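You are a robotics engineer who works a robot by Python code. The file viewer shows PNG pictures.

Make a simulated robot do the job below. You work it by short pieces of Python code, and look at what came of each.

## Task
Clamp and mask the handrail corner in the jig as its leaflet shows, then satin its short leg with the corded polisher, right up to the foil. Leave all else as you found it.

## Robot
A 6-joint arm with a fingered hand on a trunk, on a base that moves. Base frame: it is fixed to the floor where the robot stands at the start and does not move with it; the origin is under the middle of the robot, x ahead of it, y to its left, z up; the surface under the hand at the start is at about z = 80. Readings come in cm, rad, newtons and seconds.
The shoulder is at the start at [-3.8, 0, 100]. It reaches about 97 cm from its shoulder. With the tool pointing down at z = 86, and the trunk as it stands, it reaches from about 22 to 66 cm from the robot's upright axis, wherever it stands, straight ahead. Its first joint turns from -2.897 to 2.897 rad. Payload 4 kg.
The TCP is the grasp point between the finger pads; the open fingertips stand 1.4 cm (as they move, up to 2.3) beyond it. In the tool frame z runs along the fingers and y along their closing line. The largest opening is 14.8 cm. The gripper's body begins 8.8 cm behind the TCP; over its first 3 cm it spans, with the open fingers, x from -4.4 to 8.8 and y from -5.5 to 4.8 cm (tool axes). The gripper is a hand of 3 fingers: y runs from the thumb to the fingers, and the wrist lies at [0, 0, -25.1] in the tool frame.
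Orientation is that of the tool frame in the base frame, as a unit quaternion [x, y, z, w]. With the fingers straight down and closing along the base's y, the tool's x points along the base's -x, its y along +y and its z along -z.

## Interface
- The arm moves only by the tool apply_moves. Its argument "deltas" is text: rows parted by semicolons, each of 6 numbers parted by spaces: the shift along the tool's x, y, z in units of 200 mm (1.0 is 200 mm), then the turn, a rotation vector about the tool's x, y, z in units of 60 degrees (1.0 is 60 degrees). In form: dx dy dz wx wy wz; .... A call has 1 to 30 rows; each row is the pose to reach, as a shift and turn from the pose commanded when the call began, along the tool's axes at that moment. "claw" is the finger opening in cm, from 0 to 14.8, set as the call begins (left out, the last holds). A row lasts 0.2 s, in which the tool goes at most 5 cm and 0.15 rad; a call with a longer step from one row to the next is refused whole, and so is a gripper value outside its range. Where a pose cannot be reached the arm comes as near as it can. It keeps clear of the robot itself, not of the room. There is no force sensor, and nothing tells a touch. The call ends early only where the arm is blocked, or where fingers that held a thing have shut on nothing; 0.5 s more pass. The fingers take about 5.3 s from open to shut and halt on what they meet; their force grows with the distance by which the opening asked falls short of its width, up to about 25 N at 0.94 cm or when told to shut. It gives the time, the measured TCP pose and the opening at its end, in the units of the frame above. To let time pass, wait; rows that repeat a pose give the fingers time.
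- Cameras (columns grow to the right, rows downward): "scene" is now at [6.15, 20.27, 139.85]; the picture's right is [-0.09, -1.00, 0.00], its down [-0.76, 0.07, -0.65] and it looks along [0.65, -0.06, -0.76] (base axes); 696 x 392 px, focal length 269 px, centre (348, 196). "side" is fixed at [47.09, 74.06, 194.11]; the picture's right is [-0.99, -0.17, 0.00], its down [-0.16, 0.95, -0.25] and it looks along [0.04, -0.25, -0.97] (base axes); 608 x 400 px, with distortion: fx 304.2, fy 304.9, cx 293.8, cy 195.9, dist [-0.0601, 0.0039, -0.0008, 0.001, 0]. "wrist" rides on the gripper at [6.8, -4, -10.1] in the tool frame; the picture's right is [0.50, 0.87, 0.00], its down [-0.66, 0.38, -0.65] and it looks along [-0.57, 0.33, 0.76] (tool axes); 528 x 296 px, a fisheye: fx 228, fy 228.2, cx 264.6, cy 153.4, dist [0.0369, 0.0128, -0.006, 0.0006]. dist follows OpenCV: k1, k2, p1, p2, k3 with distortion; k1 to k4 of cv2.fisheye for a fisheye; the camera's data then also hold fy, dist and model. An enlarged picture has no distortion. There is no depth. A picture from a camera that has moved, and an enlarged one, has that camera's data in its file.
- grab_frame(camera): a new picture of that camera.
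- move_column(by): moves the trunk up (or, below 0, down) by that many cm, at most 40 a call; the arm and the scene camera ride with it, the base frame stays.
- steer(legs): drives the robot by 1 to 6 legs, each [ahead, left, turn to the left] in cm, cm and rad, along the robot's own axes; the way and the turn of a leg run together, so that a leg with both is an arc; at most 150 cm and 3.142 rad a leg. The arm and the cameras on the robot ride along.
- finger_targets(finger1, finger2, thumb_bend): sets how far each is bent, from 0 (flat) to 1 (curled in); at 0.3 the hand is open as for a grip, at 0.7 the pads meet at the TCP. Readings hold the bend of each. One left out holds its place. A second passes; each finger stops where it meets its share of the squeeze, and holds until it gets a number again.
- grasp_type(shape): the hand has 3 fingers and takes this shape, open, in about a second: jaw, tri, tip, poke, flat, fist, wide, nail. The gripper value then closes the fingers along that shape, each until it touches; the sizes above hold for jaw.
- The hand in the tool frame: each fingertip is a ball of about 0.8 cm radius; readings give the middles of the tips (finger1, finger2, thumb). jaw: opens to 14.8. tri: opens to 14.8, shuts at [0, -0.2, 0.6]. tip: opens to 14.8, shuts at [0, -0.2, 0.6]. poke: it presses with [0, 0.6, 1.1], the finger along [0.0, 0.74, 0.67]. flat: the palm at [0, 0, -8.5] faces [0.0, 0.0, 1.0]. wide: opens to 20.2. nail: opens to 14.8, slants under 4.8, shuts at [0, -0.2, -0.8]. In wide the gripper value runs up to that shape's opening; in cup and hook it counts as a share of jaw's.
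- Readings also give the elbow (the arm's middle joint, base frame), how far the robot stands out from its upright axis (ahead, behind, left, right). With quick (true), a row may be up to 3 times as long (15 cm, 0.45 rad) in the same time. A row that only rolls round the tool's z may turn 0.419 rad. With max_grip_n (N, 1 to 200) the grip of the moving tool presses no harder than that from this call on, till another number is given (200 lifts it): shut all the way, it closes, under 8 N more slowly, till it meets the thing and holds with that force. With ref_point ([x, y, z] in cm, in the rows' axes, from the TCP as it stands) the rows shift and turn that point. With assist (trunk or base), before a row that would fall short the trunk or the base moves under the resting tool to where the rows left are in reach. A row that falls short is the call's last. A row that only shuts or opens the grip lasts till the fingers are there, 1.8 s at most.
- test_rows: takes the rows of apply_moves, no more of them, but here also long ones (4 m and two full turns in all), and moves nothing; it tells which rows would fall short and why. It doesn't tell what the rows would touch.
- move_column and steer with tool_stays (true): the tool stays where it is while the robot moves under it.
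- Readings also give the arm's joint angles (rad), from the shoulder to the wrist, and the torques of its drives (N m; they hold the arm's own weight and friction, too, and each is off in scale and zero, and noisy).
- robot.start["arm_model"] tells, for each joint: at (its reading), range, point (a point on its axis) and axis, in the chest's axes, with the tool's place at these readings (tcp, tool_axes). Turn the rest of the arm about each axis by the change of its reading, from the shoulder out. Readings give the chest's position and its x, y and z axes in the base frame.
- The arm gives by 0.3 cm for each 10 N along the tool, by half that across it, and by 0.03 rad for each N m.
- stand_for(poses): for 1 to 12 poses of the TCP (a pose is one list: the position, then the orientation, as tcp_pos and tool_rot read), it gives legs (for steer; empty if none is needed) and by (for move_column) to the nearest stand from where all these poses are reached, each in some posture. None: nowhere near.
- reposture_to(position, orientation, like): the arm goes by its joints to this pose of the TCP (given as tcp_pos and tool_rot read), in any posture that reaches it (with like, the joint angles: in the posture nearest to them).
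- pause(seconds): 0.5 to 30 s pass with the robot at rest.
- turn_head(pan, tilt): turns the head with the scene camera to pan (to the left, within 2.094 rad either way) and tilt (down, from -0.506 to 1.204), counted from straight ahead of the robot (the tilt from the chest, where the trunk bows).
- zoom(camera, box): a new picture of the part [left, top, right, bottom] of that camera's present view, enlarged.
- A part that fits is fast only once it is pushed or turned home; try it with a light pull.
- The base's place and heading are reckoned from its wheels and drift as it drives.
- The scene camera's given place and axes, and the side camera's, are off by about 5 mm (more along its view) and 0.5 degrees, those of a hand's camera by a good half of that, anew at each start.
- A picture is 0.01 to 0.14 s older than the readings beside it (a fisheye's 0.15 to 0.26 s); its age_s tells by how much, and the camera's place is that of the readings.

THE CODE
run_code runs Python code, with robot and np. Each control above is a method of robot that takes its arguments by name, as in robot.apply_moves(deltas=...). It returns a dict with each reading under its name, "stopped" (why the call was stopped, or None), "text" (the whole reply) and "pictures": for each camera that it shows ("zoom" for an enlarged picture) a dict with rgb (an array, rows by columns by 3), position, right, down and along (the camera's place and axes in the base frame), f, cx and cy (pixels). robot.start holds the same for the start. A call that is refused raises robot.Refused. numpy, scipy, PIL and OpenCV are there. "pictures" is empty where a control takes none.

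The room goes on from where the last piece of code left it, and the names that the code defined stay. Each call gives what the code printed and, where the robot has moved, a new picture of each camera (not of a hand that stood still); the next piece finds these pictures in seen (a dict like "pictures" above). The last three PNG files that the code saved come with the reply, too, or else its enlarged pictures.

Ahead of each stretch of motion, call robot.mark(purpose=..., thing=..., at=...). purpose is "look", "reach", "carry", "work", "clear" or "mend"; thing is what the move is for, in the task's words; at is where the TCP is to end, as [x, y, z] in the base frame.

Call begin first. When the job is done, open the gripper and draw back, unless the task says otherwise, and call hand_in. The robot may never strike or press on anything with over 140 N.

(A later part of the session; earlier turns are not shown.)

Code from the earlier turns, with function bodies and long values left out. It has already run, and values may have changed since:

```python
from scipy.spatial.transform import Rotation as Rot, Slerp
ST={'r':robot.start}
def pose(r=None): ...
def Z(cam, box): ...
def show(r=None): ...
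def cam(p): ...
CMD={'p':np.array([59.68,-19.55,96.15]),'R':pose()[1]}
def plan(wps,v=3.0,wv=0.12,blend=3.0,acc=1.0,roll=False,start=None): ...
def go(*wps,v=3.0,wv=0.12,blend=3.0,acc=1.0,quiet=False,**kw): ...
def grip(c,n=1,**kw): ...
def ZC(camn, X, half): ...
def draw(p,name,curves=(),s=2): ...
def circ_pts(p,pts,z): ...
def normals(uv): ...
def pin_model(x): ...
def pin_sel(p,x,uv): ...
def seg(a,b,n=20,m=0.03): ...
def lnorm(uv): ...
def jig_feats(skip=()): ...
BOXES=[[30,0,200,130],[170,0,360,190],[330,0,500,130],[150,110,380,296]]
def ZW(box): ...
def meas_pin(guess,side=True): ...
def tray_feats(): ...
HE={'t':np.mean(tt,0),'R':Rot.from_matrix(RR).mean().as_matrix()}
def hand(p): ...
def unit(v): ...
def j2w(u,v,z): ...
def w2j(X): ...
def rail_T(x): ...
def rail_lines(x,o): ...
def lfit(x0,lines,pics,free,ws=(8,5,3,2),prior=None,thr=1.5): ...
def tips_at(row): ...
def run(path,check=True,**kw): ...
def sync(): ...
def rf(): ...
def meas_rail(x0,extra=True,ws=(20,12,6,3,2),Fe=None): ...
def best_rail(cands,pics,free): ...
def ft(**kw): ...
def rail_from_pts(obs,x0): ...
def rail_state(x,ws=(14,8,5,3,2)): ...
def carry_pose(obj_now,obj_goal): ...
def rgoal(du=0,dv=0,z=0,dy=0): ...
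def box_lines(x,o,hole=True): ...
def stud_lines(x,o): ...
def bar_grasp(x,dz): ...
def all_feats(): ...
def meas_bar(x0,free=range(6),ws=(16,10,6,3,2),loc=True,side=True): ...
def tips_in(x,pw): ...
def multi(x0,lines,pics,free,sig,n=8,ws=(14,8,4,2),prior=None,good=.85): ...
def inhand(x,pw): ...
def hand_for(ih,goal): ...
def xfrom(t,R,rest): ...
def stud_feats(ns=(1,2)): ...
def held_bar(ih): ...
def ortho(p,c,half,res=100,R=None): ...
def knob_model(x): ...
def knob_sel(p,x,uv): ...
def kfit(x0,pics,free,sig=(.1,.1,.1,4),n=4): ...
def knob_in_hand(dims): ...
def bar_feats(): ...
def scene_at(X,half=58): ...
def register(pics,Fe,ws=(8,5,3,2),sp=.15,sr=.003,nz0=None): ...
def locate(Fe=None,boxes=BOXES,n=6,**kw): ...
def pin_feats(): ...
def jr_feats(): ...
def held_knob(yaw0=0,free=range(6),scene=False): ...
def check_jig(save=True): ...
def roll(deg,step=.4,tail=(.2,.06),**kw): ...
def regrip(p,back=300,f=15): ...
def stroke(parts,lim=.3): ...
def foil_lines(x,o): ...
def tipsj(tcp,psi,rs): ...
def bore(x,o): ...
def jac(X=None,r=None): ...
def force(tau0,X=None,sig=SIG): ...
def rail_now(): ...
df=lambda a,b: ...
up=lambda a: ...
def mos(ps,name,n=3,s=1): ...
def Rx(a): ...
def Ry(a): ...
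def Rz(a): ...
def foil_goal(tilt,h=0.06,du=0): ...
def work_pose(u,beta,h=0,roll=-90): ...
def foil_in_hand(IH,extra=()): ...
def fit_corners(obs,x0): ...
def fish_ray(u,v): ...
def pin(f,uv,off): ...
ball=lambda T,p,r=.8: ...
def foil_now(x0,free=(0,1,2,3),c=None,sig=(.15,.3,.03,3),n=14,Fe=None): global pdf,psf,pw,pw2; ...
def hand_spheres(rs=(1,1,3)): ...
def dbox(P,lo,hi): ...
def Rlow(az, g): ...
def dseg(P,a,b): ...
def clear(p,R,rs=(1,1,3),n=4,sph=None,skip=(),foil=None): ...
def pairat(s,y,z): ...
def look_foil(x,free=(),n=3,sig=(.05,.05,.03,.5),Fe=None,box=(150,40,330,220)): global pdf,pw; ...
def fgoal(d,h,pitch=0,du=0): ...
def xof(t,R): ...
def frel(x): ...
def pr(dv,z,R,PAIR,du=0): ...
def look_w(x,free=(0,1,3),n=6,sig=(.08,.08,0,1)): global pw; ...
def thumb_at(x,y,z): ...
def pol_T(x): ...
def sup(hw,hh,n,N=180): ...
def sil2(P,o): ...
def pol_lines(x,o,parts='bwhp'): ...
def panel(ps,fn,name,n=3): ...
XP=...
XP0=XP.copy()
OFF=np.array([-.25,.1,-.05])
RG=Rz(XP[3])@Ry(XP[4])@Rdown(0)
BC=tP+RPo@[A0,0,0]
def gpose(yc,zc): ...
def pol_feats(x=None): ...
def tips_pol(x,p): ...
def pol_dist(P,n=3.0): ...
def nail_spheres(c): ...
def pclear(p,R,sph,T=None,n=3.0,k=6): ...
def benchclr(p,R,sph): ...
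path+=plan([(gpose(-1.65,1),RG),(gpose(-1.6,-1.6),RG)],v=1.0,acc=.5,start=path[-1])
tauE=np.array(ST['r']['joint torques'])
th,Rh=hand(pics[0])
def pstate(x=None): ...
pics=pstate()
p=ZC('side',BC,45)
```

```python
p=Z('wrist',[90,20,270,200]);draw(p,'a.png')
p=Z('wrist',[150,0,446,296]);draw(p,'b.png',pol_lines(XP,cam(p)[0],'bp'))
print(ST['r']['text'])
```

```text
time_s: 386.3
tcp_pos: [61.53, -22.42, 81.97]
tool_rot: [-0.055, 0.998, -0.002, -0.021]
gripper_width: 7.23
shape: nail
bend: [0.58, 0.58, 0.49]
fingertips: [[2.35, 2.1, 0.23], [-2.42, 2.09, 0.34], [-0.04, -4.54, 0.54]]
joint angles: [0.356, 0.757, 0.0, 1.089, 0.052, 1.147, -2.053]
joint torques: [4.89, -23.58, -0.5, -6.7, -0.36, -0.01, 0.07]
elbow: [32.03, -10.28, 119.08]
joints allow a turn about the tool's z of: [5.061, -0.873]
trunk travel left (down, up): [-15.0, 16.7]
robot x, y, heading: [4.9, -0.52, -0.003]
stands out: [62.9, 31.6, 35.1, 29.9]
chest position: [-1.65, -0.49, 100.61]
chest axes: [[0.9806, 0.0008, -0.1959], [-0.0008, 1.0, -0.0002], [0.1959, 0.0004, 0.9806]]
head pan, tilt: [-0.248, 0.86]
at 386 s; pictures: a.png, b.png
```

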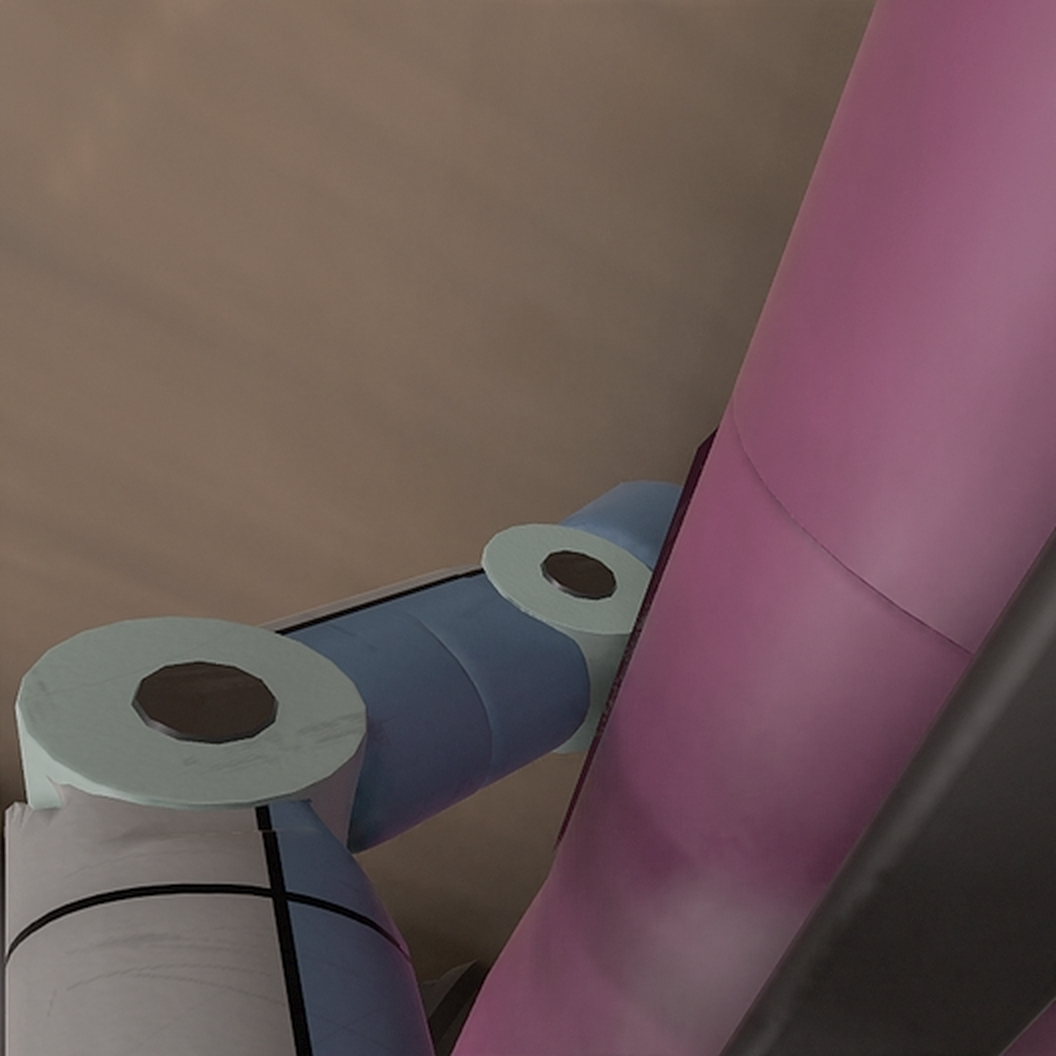

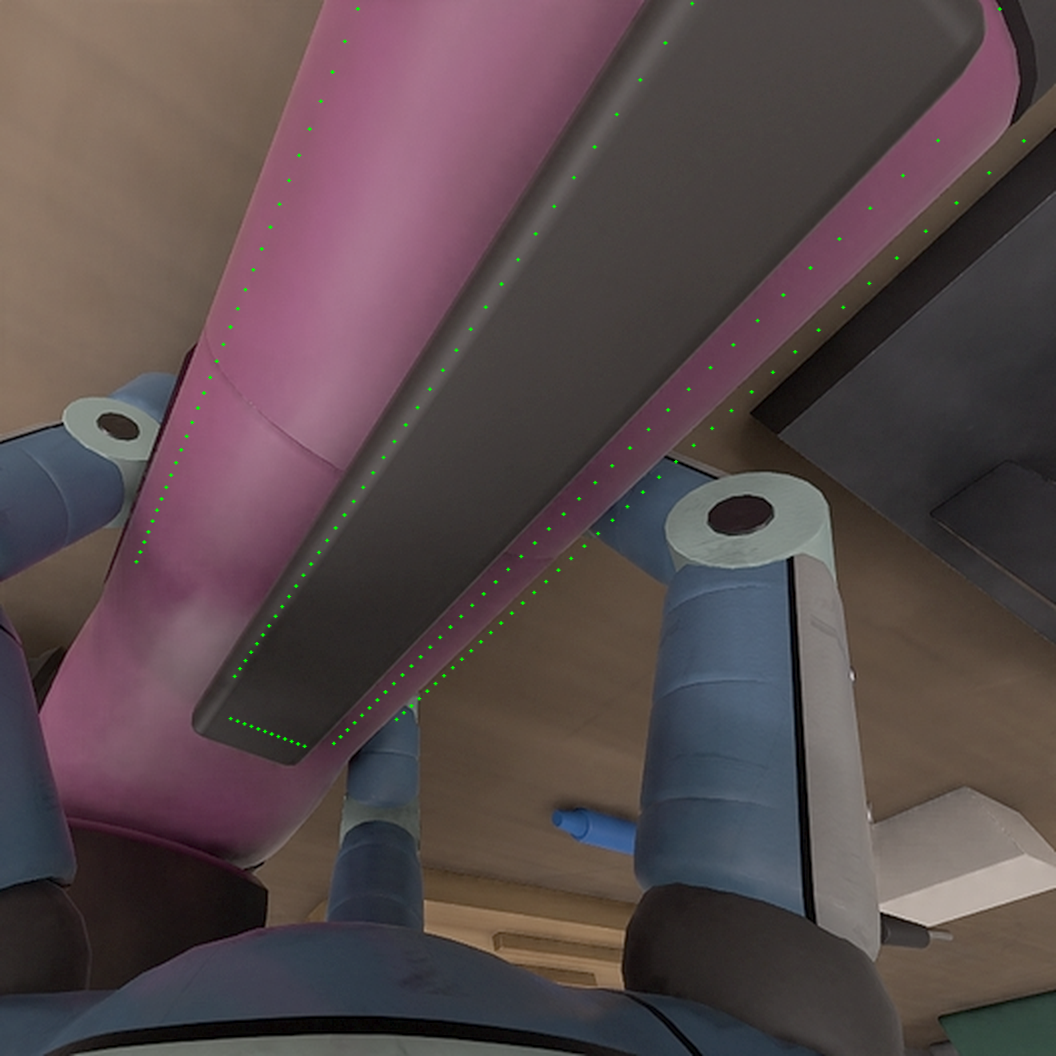

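```python
go((gpose(-1.3,-2.55),RG),v=.09,acc=.1,claw=6.4)
print('F',force(tauE).round(1))
pics=pstate()
p=ZC('scene',BC,45);draw(p,'a.png')
p=ZC('side',BC,45);draw(p,'b.png')
p=Z('scene',[610,100,696,160]);draw(p,'c.png')
```

```text
t 388.4 tcp [ 61.43 -22.44  81.4 ] yaw 6.43 zax [-0.0417, -0.0063, -0.9991] w 6.73 stopped None
  q [0.356, 0.764, 0.0, 1.094, 0.054, 1.136, -2.056] tau [4.87, -23.12, -0.44, -6.16, -0.37, -0.2, 0.11] 
  bend [0.6, 0.59, 0.5] tips [[2.29, 1.99, -0.07], [-2.34, 2.03, 0.0], [-0.01, -4.33, 0.58]] chest [-1.66, -0.49, 100.61]
  meas-cmd [-0.08  0.08  0.12] [-0.0015, -0.0013, 0.0049]
F [-0.2 -2.  -3. ]
locate [0.2061, 0.1315, -0.2762, 0.0041, 0.0022, 0.0023] 228 0.74
tips in polisher [[-13.21, 3.1, -2.79], [-8.58, 3.16, -2.86], [-10.87, -3.24, -2.97]] palm [-10.9    1.74   5.76] tip z [81.32 81.05 80.55]
hand-cmd [ 0.14  0.17 -0.14]
at 388 s; pictures: scene, wrist, side, a.png, b.png, c.png
```

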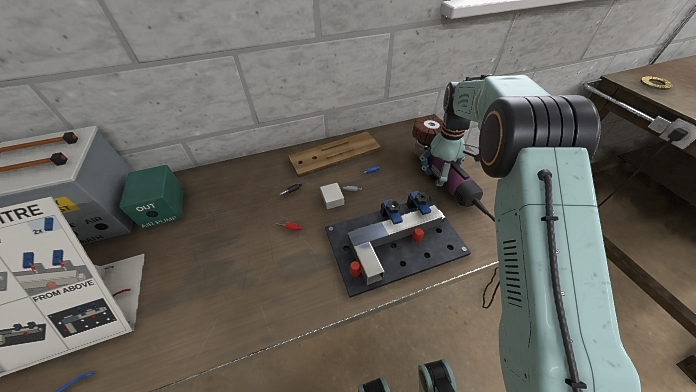

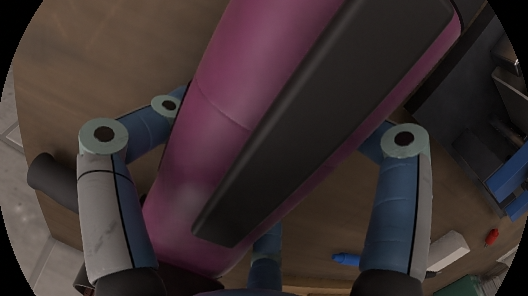

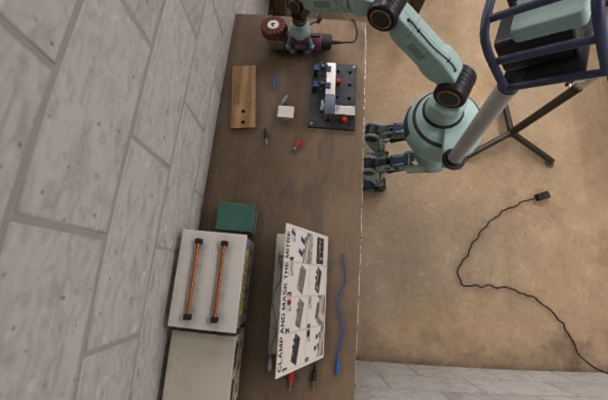

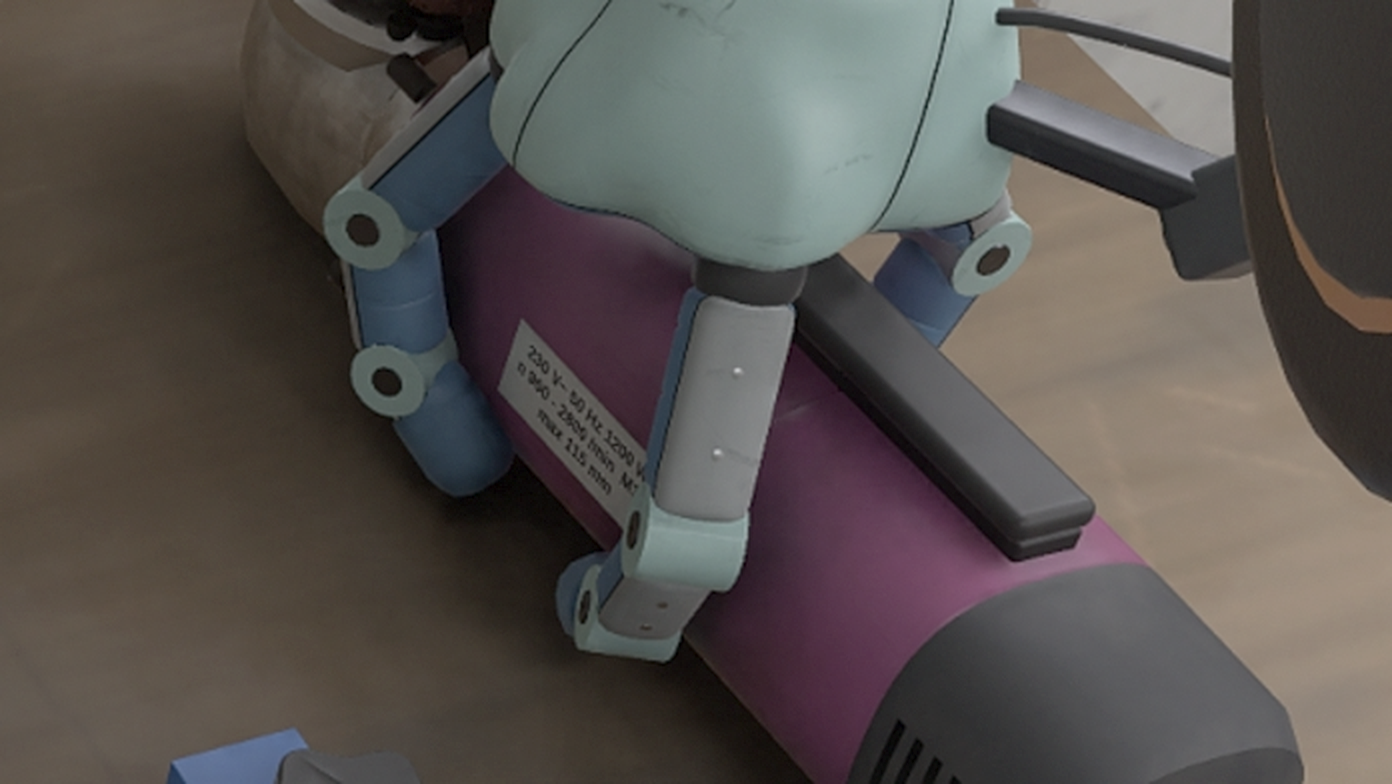

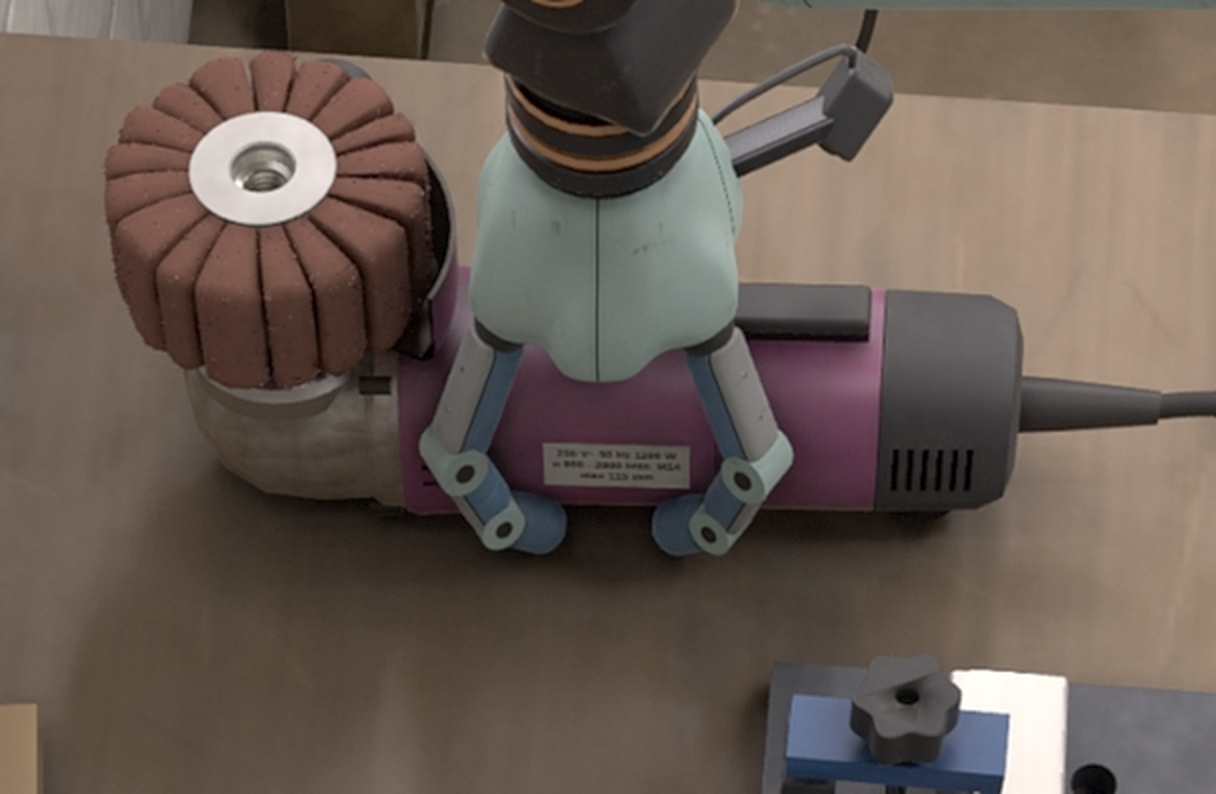

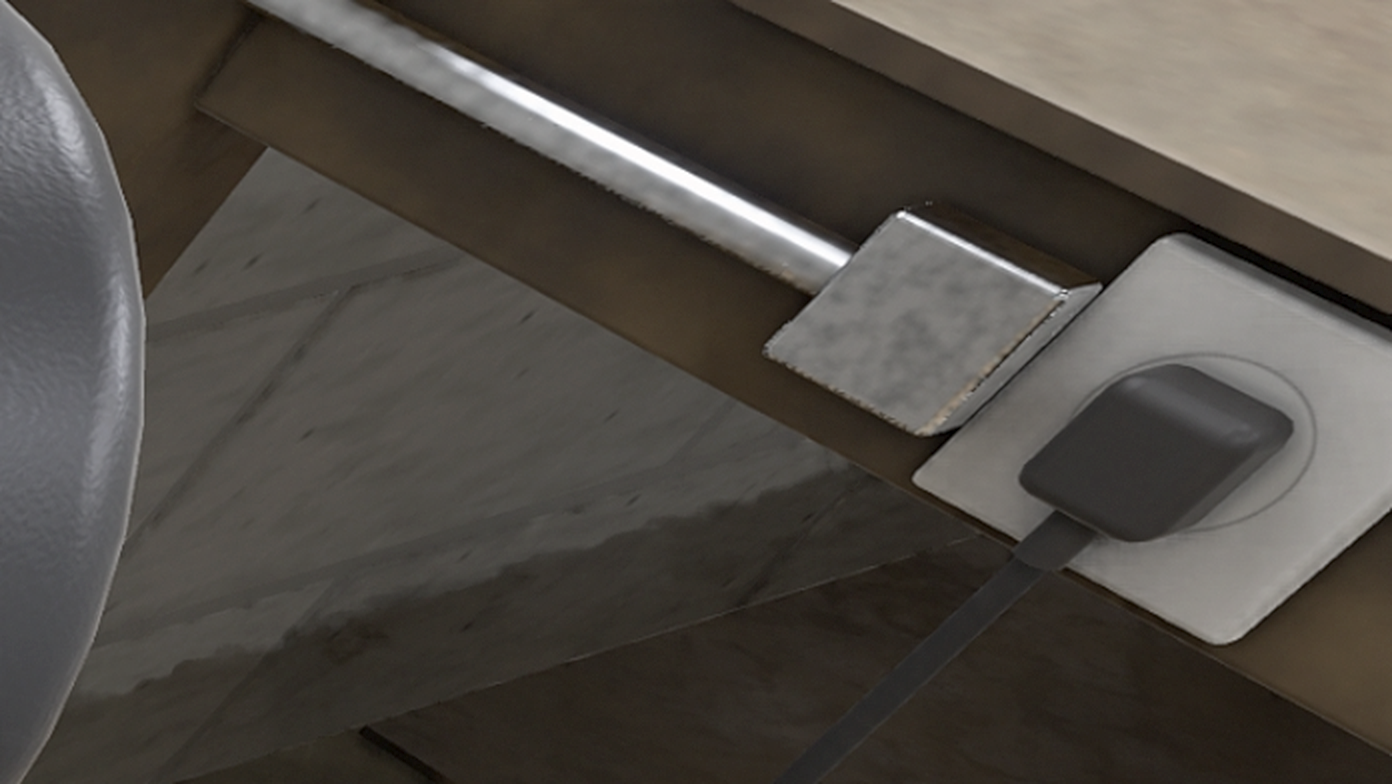

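```python
robot.mark(purpose='reach',thing='corded polisher',at=CMD['p'].round(1).tolist())
grip(4.0,5)
print('F',force(tauE).round(1))
p=ZC('scene',BC,45);draw(p,'a.png')
p=ZC('side',BC,45);draw(p,'b.png')
p=Z('wrist',[150,0,446,296]);draw(p,'c.png')
```

```text
t 389.9 tcp [ 61.49 -22.65  81.17] yaw 6.45 zax [-0.0407, -0.0243, -0.9989] w 4.17 stopped None
  q [0.353, 0.761, 0.0, 1.105, 0.038, 1.121, -2.044] tau [-0.22, -26.15, -0.63, -7.43, 1.01, 0.12, 0.19] 
  bend [0.64, 0.63, 0.5] tips [[1.83, 1.83, -0.17], [-1.81, 1.81, -0.19], [-0.04, -4.09, 0.36]] chest [-1.65, -0.53, 100.61]
F [1.1 4.4 1.6]
at 390 s; pictures: scene, wrist, side, a.png, b.png, c.png
```

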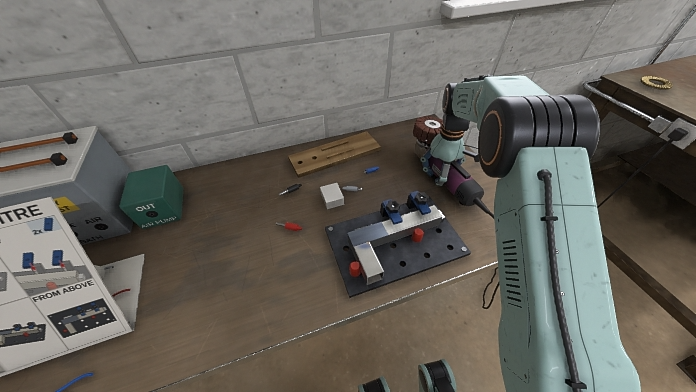

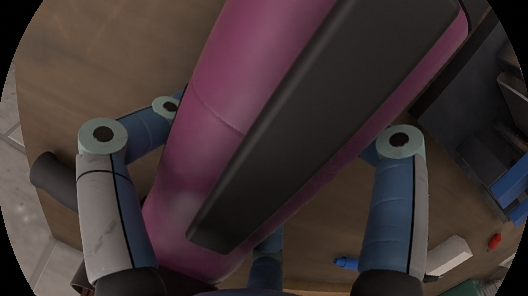

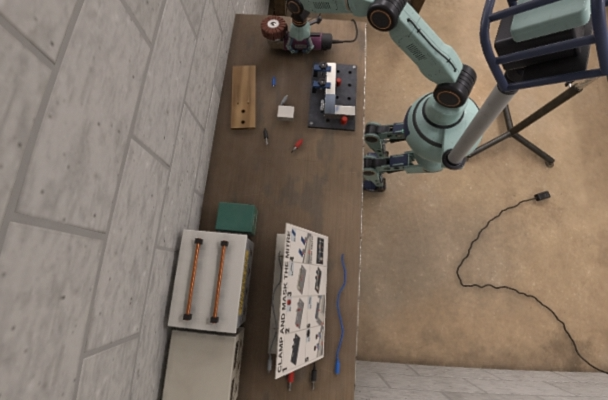

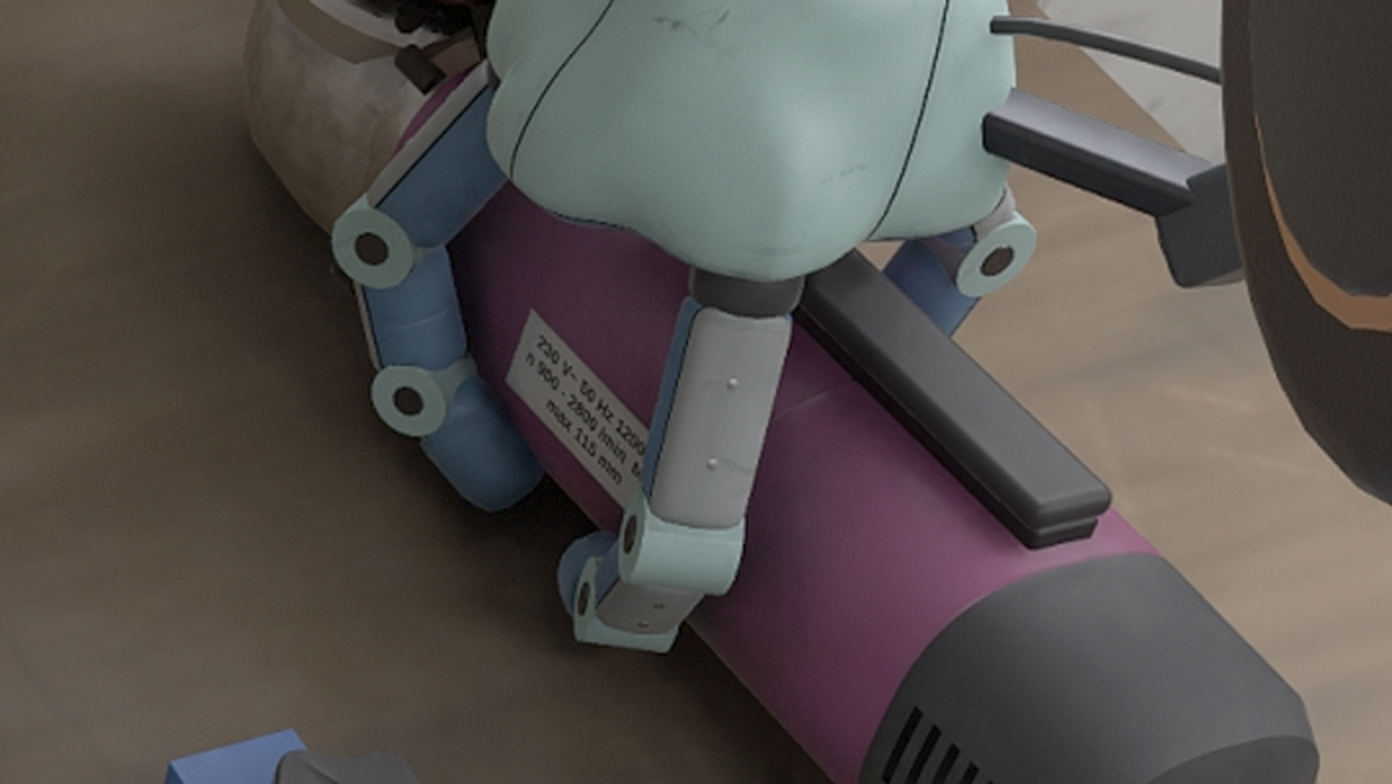

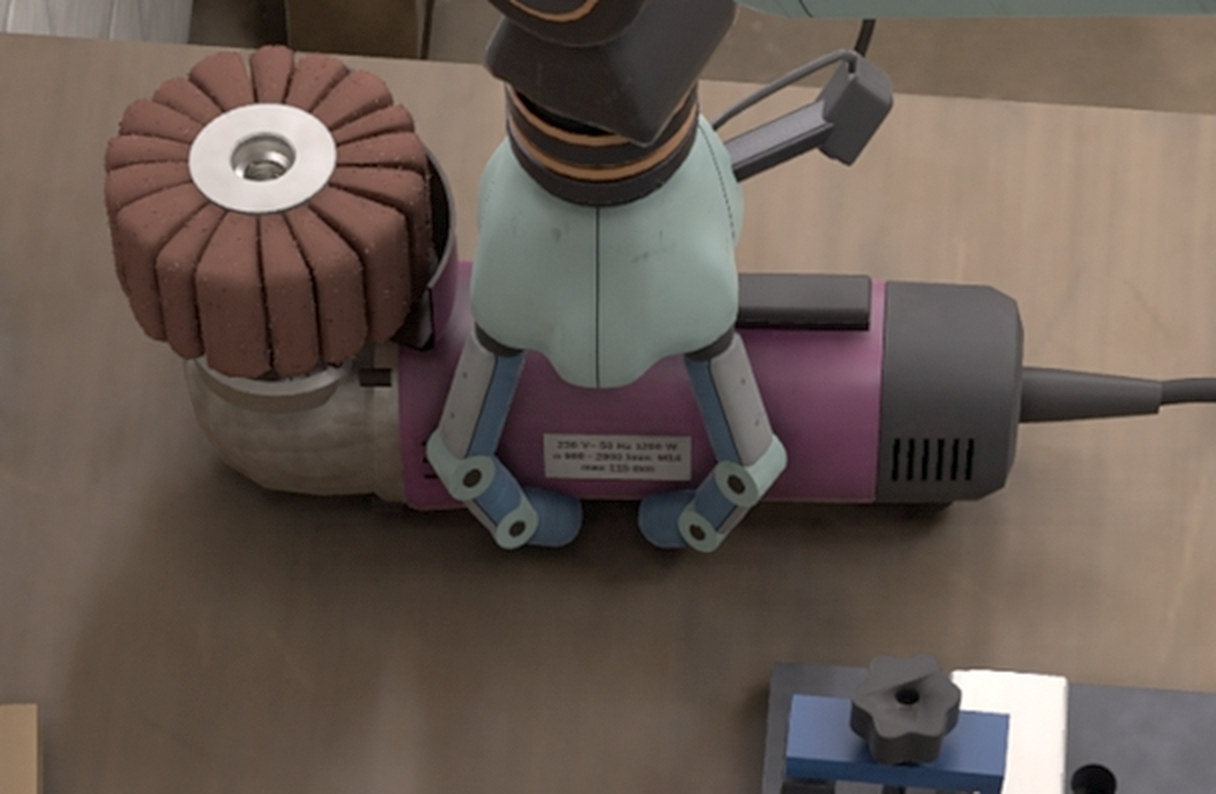

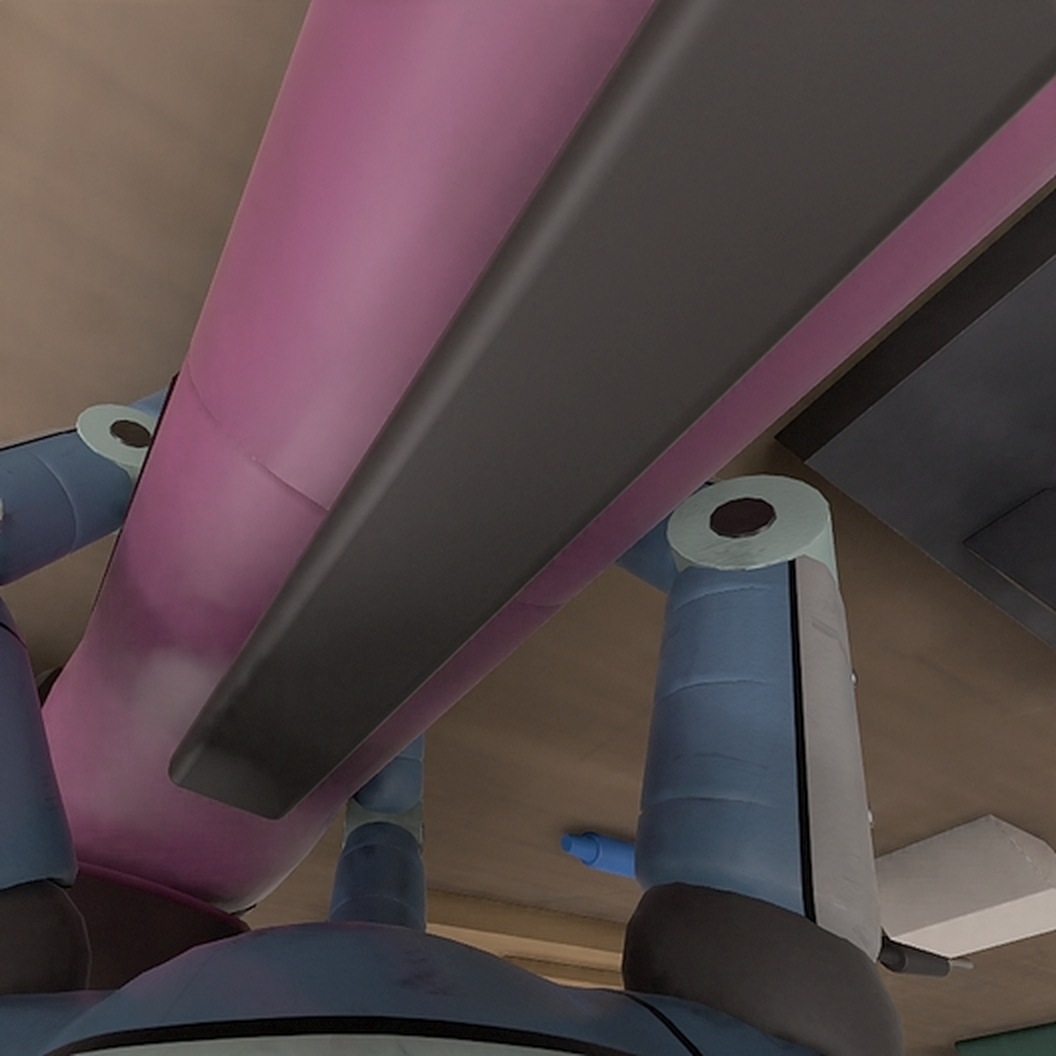

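```python
print(HE, BOXES)
def x_from(t,R,x0=None):
    x=np.array(XP0 if x0 is None else x0,float).copy();x[:3]=t;x[3:6]=Rot.from_matrix(R).as_euler('ZYX',degrees=True);return x
print(x_from(*pol_T(XP0))[:6])
pw=[ZW(b) for b in ([150,0,446,296],[300,0,500,200],[90,96,290,296])]
ps=[ZC('scene',BC,45),ZC('side',BC,45)]
x1,q=multi(XP0,lambda x,o:pol_lines(x,o,'bwhp'),ps,range(6),np.array([.1,.2,.2,.5,.5,1]));print(x1[:6],q)
x2,q=multi(x1,lambda x,o:pol_lines(x,o,'bp'),pw,range(6),np.array([.1,.2,.2,.5,.5,1]),ws=(24,14,8,4,2),n=12);print(x2[:6],q)
def inhand(x,p):
    t,R=pol_T(x);th,Rh=hand(p);ti,Ri=Rh.T@(t-th),Rh.T@R
    print('BC in tool',(ti+Ri@[-11.3,0,0]).round(2),'paddle front',(ti+Ri@[-10.8,0,4.06]).round(2),'paddle a=-15',(ti+Ri@[-15,0,4.06]).round(2),'a',Ri[:,0].round(3).tolist(),'s',Ri[:,2].round(3).tolist());return ti,Ri
inhand(x1,pw[0]);inhand(x2,pw[0])
panel(pw,lambda p:pol_lines(x2,cam(p)[0],'bp'),'a.png');panel(ps,lambda p:pol_lines(x1,cam(p)[0]),'b.png')
```

```text
{'t': array([  6.84,  -3.75, -10.1 ]), 'R': array([[ 0.5 , -0.66, -0.57],
       [ 0.87,  0.38,  0.33],
       [-0.  , -0.65,  0.76]])} [[30, 0, 200, 130], [170, 0, 360, 190], [330, 0, 500, 130], [150, 110, 380, 296]]
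[ 72.73 -22.5   83.29   6.14   2.48   4.36]
[ 72.92 -22.51  83.61   9.13  -0.36   1.13] (386, 0.47)
[ 73.02 -22.77  83.44   6.36   1.82   6.12] (369, 0.69)
BC in tool [-0.06 -1.61 -2.36] paddle front [-0.36 -1.74 -6.43] paddle a=-15 [ 3.83 -1.94 -6.22] a [-0.998, 0.046, -0.05] s [0.048, -0.038, -0.998]
BC in tool [-0.11 -1.34 -2.62] paddle front [-0.57 -1.85 -6.66] paddle a=-15 [ 3.63 -1.84 -6.61] a [-1.0, -0.002, -0.011] s [0.011, -0.124, -0.992]
at 390 s; pictures: none, as the robot has not moved
```

```python
import os;print(os.getcwd(),[(f,os.path.getsize(f)) for f in os.listdir('.') if f.endswith('png')])
draw(pw[0],'a.png',pol_lines(x2,cam(pw[0])[0],'bp'));draw(ps[0],'b.png',pol_lines(x2,cam(ps[0])[0]));draw(ps[1],'c.png',pol_lines(x2,cam(ps[1])[0]))
```

```text
/workdir/runs/start0 [('wrist.png', 481973), ('a.png', 950453), ('c.png', 804129), ('scene.png', 1022285), ('side.png', 779853), ('b.png', 968476)]
at 390 s; pictures: a.png, b.png, c.png
```

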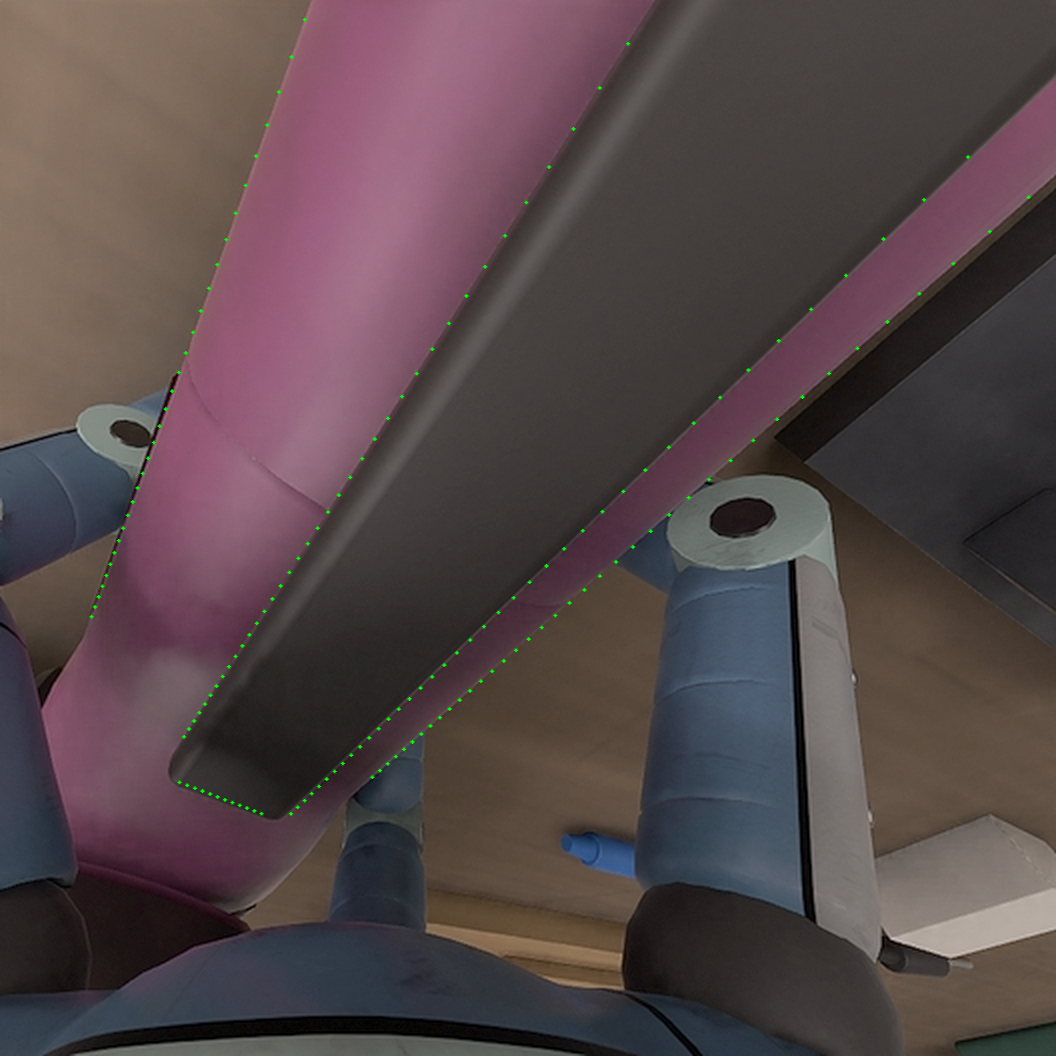

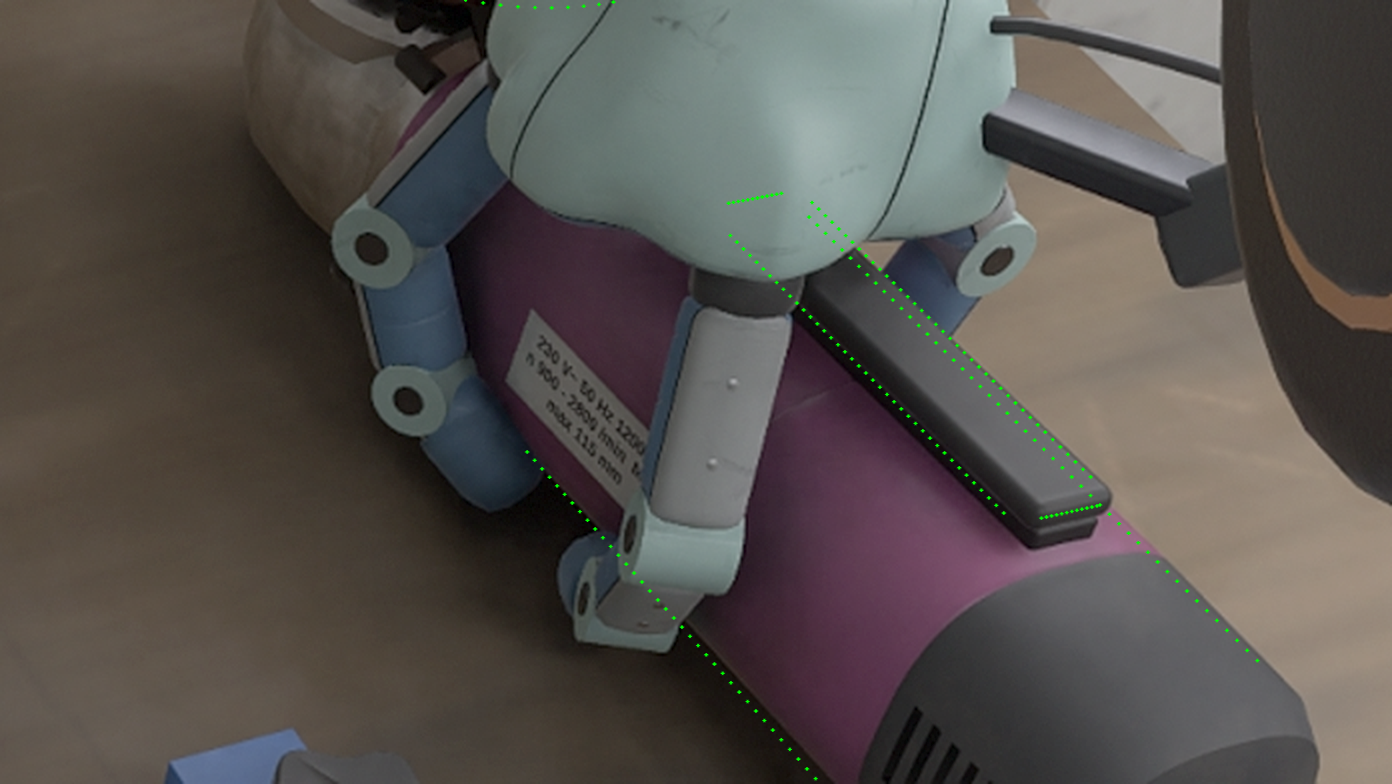

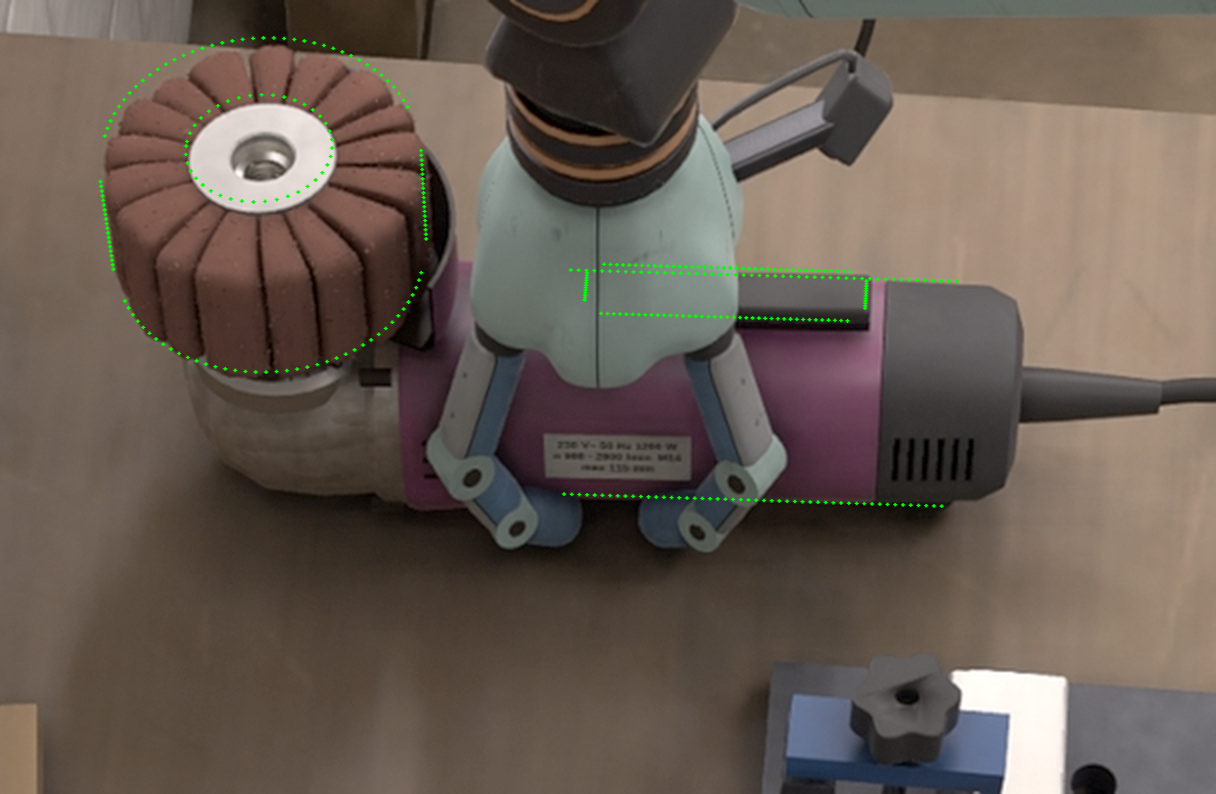

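```python
XP=x2.copy();IH=inhand(x2,pw[0])
PB=([150,0,446,296],[300,0,500,200],[90,96,290,296])
def pol_now(n=10,sig=(.15,.2,.2,1,1,2),parts='bp',boxes=None):
    global XP,IH
    pw=[ZW(b) for b in (boxes or PB)];th,Rh=hand(pw[0]);x0=x_from(th+Rh@IH[0],Rh@IH[1])
    def mk(d):
        c=IH[0]+IH[1]@[-11.3,0,0];Ri=IH[1]@Rz(d[3])@Ry(d[4])@Rx(d[5]);return x_from(th+Rh@(c+d[:3]-Ri@[-11.3,0,0]),Rh@Ri)
    d,q=multi(np.zeros(6),lambda d,o:pol_lines(mk(d),o,parts),pw,range(6),np.array(sig),ws=(24,14,8,4,2),n=n)
    XP=mk(d);print('change',d.round(2),q,'XP',XP[:6]);IH=inhand(XP,pw[0]);return pw
robot.mark(purpose='carry',thing='corded polisher',at=(CMD['p']+[0,0,2]).round(1).tolist())
go((CMD['p']+[0,-.1,2.0],None),v=.35,acc=.2)
print('F',force(tauE).round(1))
pw=pol_now()
draw(pw[0],'a.png',pol_lines(XP,cam(pw[0])[0],'bp'))
p=ZC('scene',BC,55);draw(p,'b.png')
p=ZC('side',BC,45);draw(p,'c.png')
```

```text
BC in tool [-0.11 -1.34 -2.62] paddle front [-0.57 -1.85 -6.66] paddle a=-15 [ 3.63 -1.84 -6.61] a [-1.0, -0.002, -0.011] s [0.011, -0.124, -0.992]
t 392.1 tcp [ 61.68 -22.66  82.64] yaw 6.75 zax [-0.0483, 0.0032, -0.9988] w 4.31 stopped None
  q [0.361, 0.756, 0.0, 1.068, 0.059, 1.178, -2.066] tau [4.51, -36.59, -0.54, -11.56, -0.05, 0.63, 0.37] 
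  bend [0.66, 0.63, 0.4] tips [[2.09, 1.4, -1.0], [-2.08, 1.76, -0.7], [0.03, -3.84, 0.01]] chest [-1.63, -0.52, 100.57]
  meas-cmd [ 0.17 -0.04 -0.64] [0.0083, 0.0053, 0.0107]
F [-1.8  0.6 17.9]
change [-1.51 -0.17 -0.6  -0.08  9.68  1.77] (299, 0.7) XP [ 74.48 -22.55  83.41   7.9   11.8    9.52]
BC in tool [-1.62 -1.51 -3.22] paddle front [-2.75 -2.13 -7.1 ] paddle a=-15 [ 1.4  -2.2  -7.76] a [-0.988, 0.018, 0.156] s [-0.157, -0.154, -0.976]
at 392 s; pictures: scene, wrist, side, a.png, b.png, c.png
```

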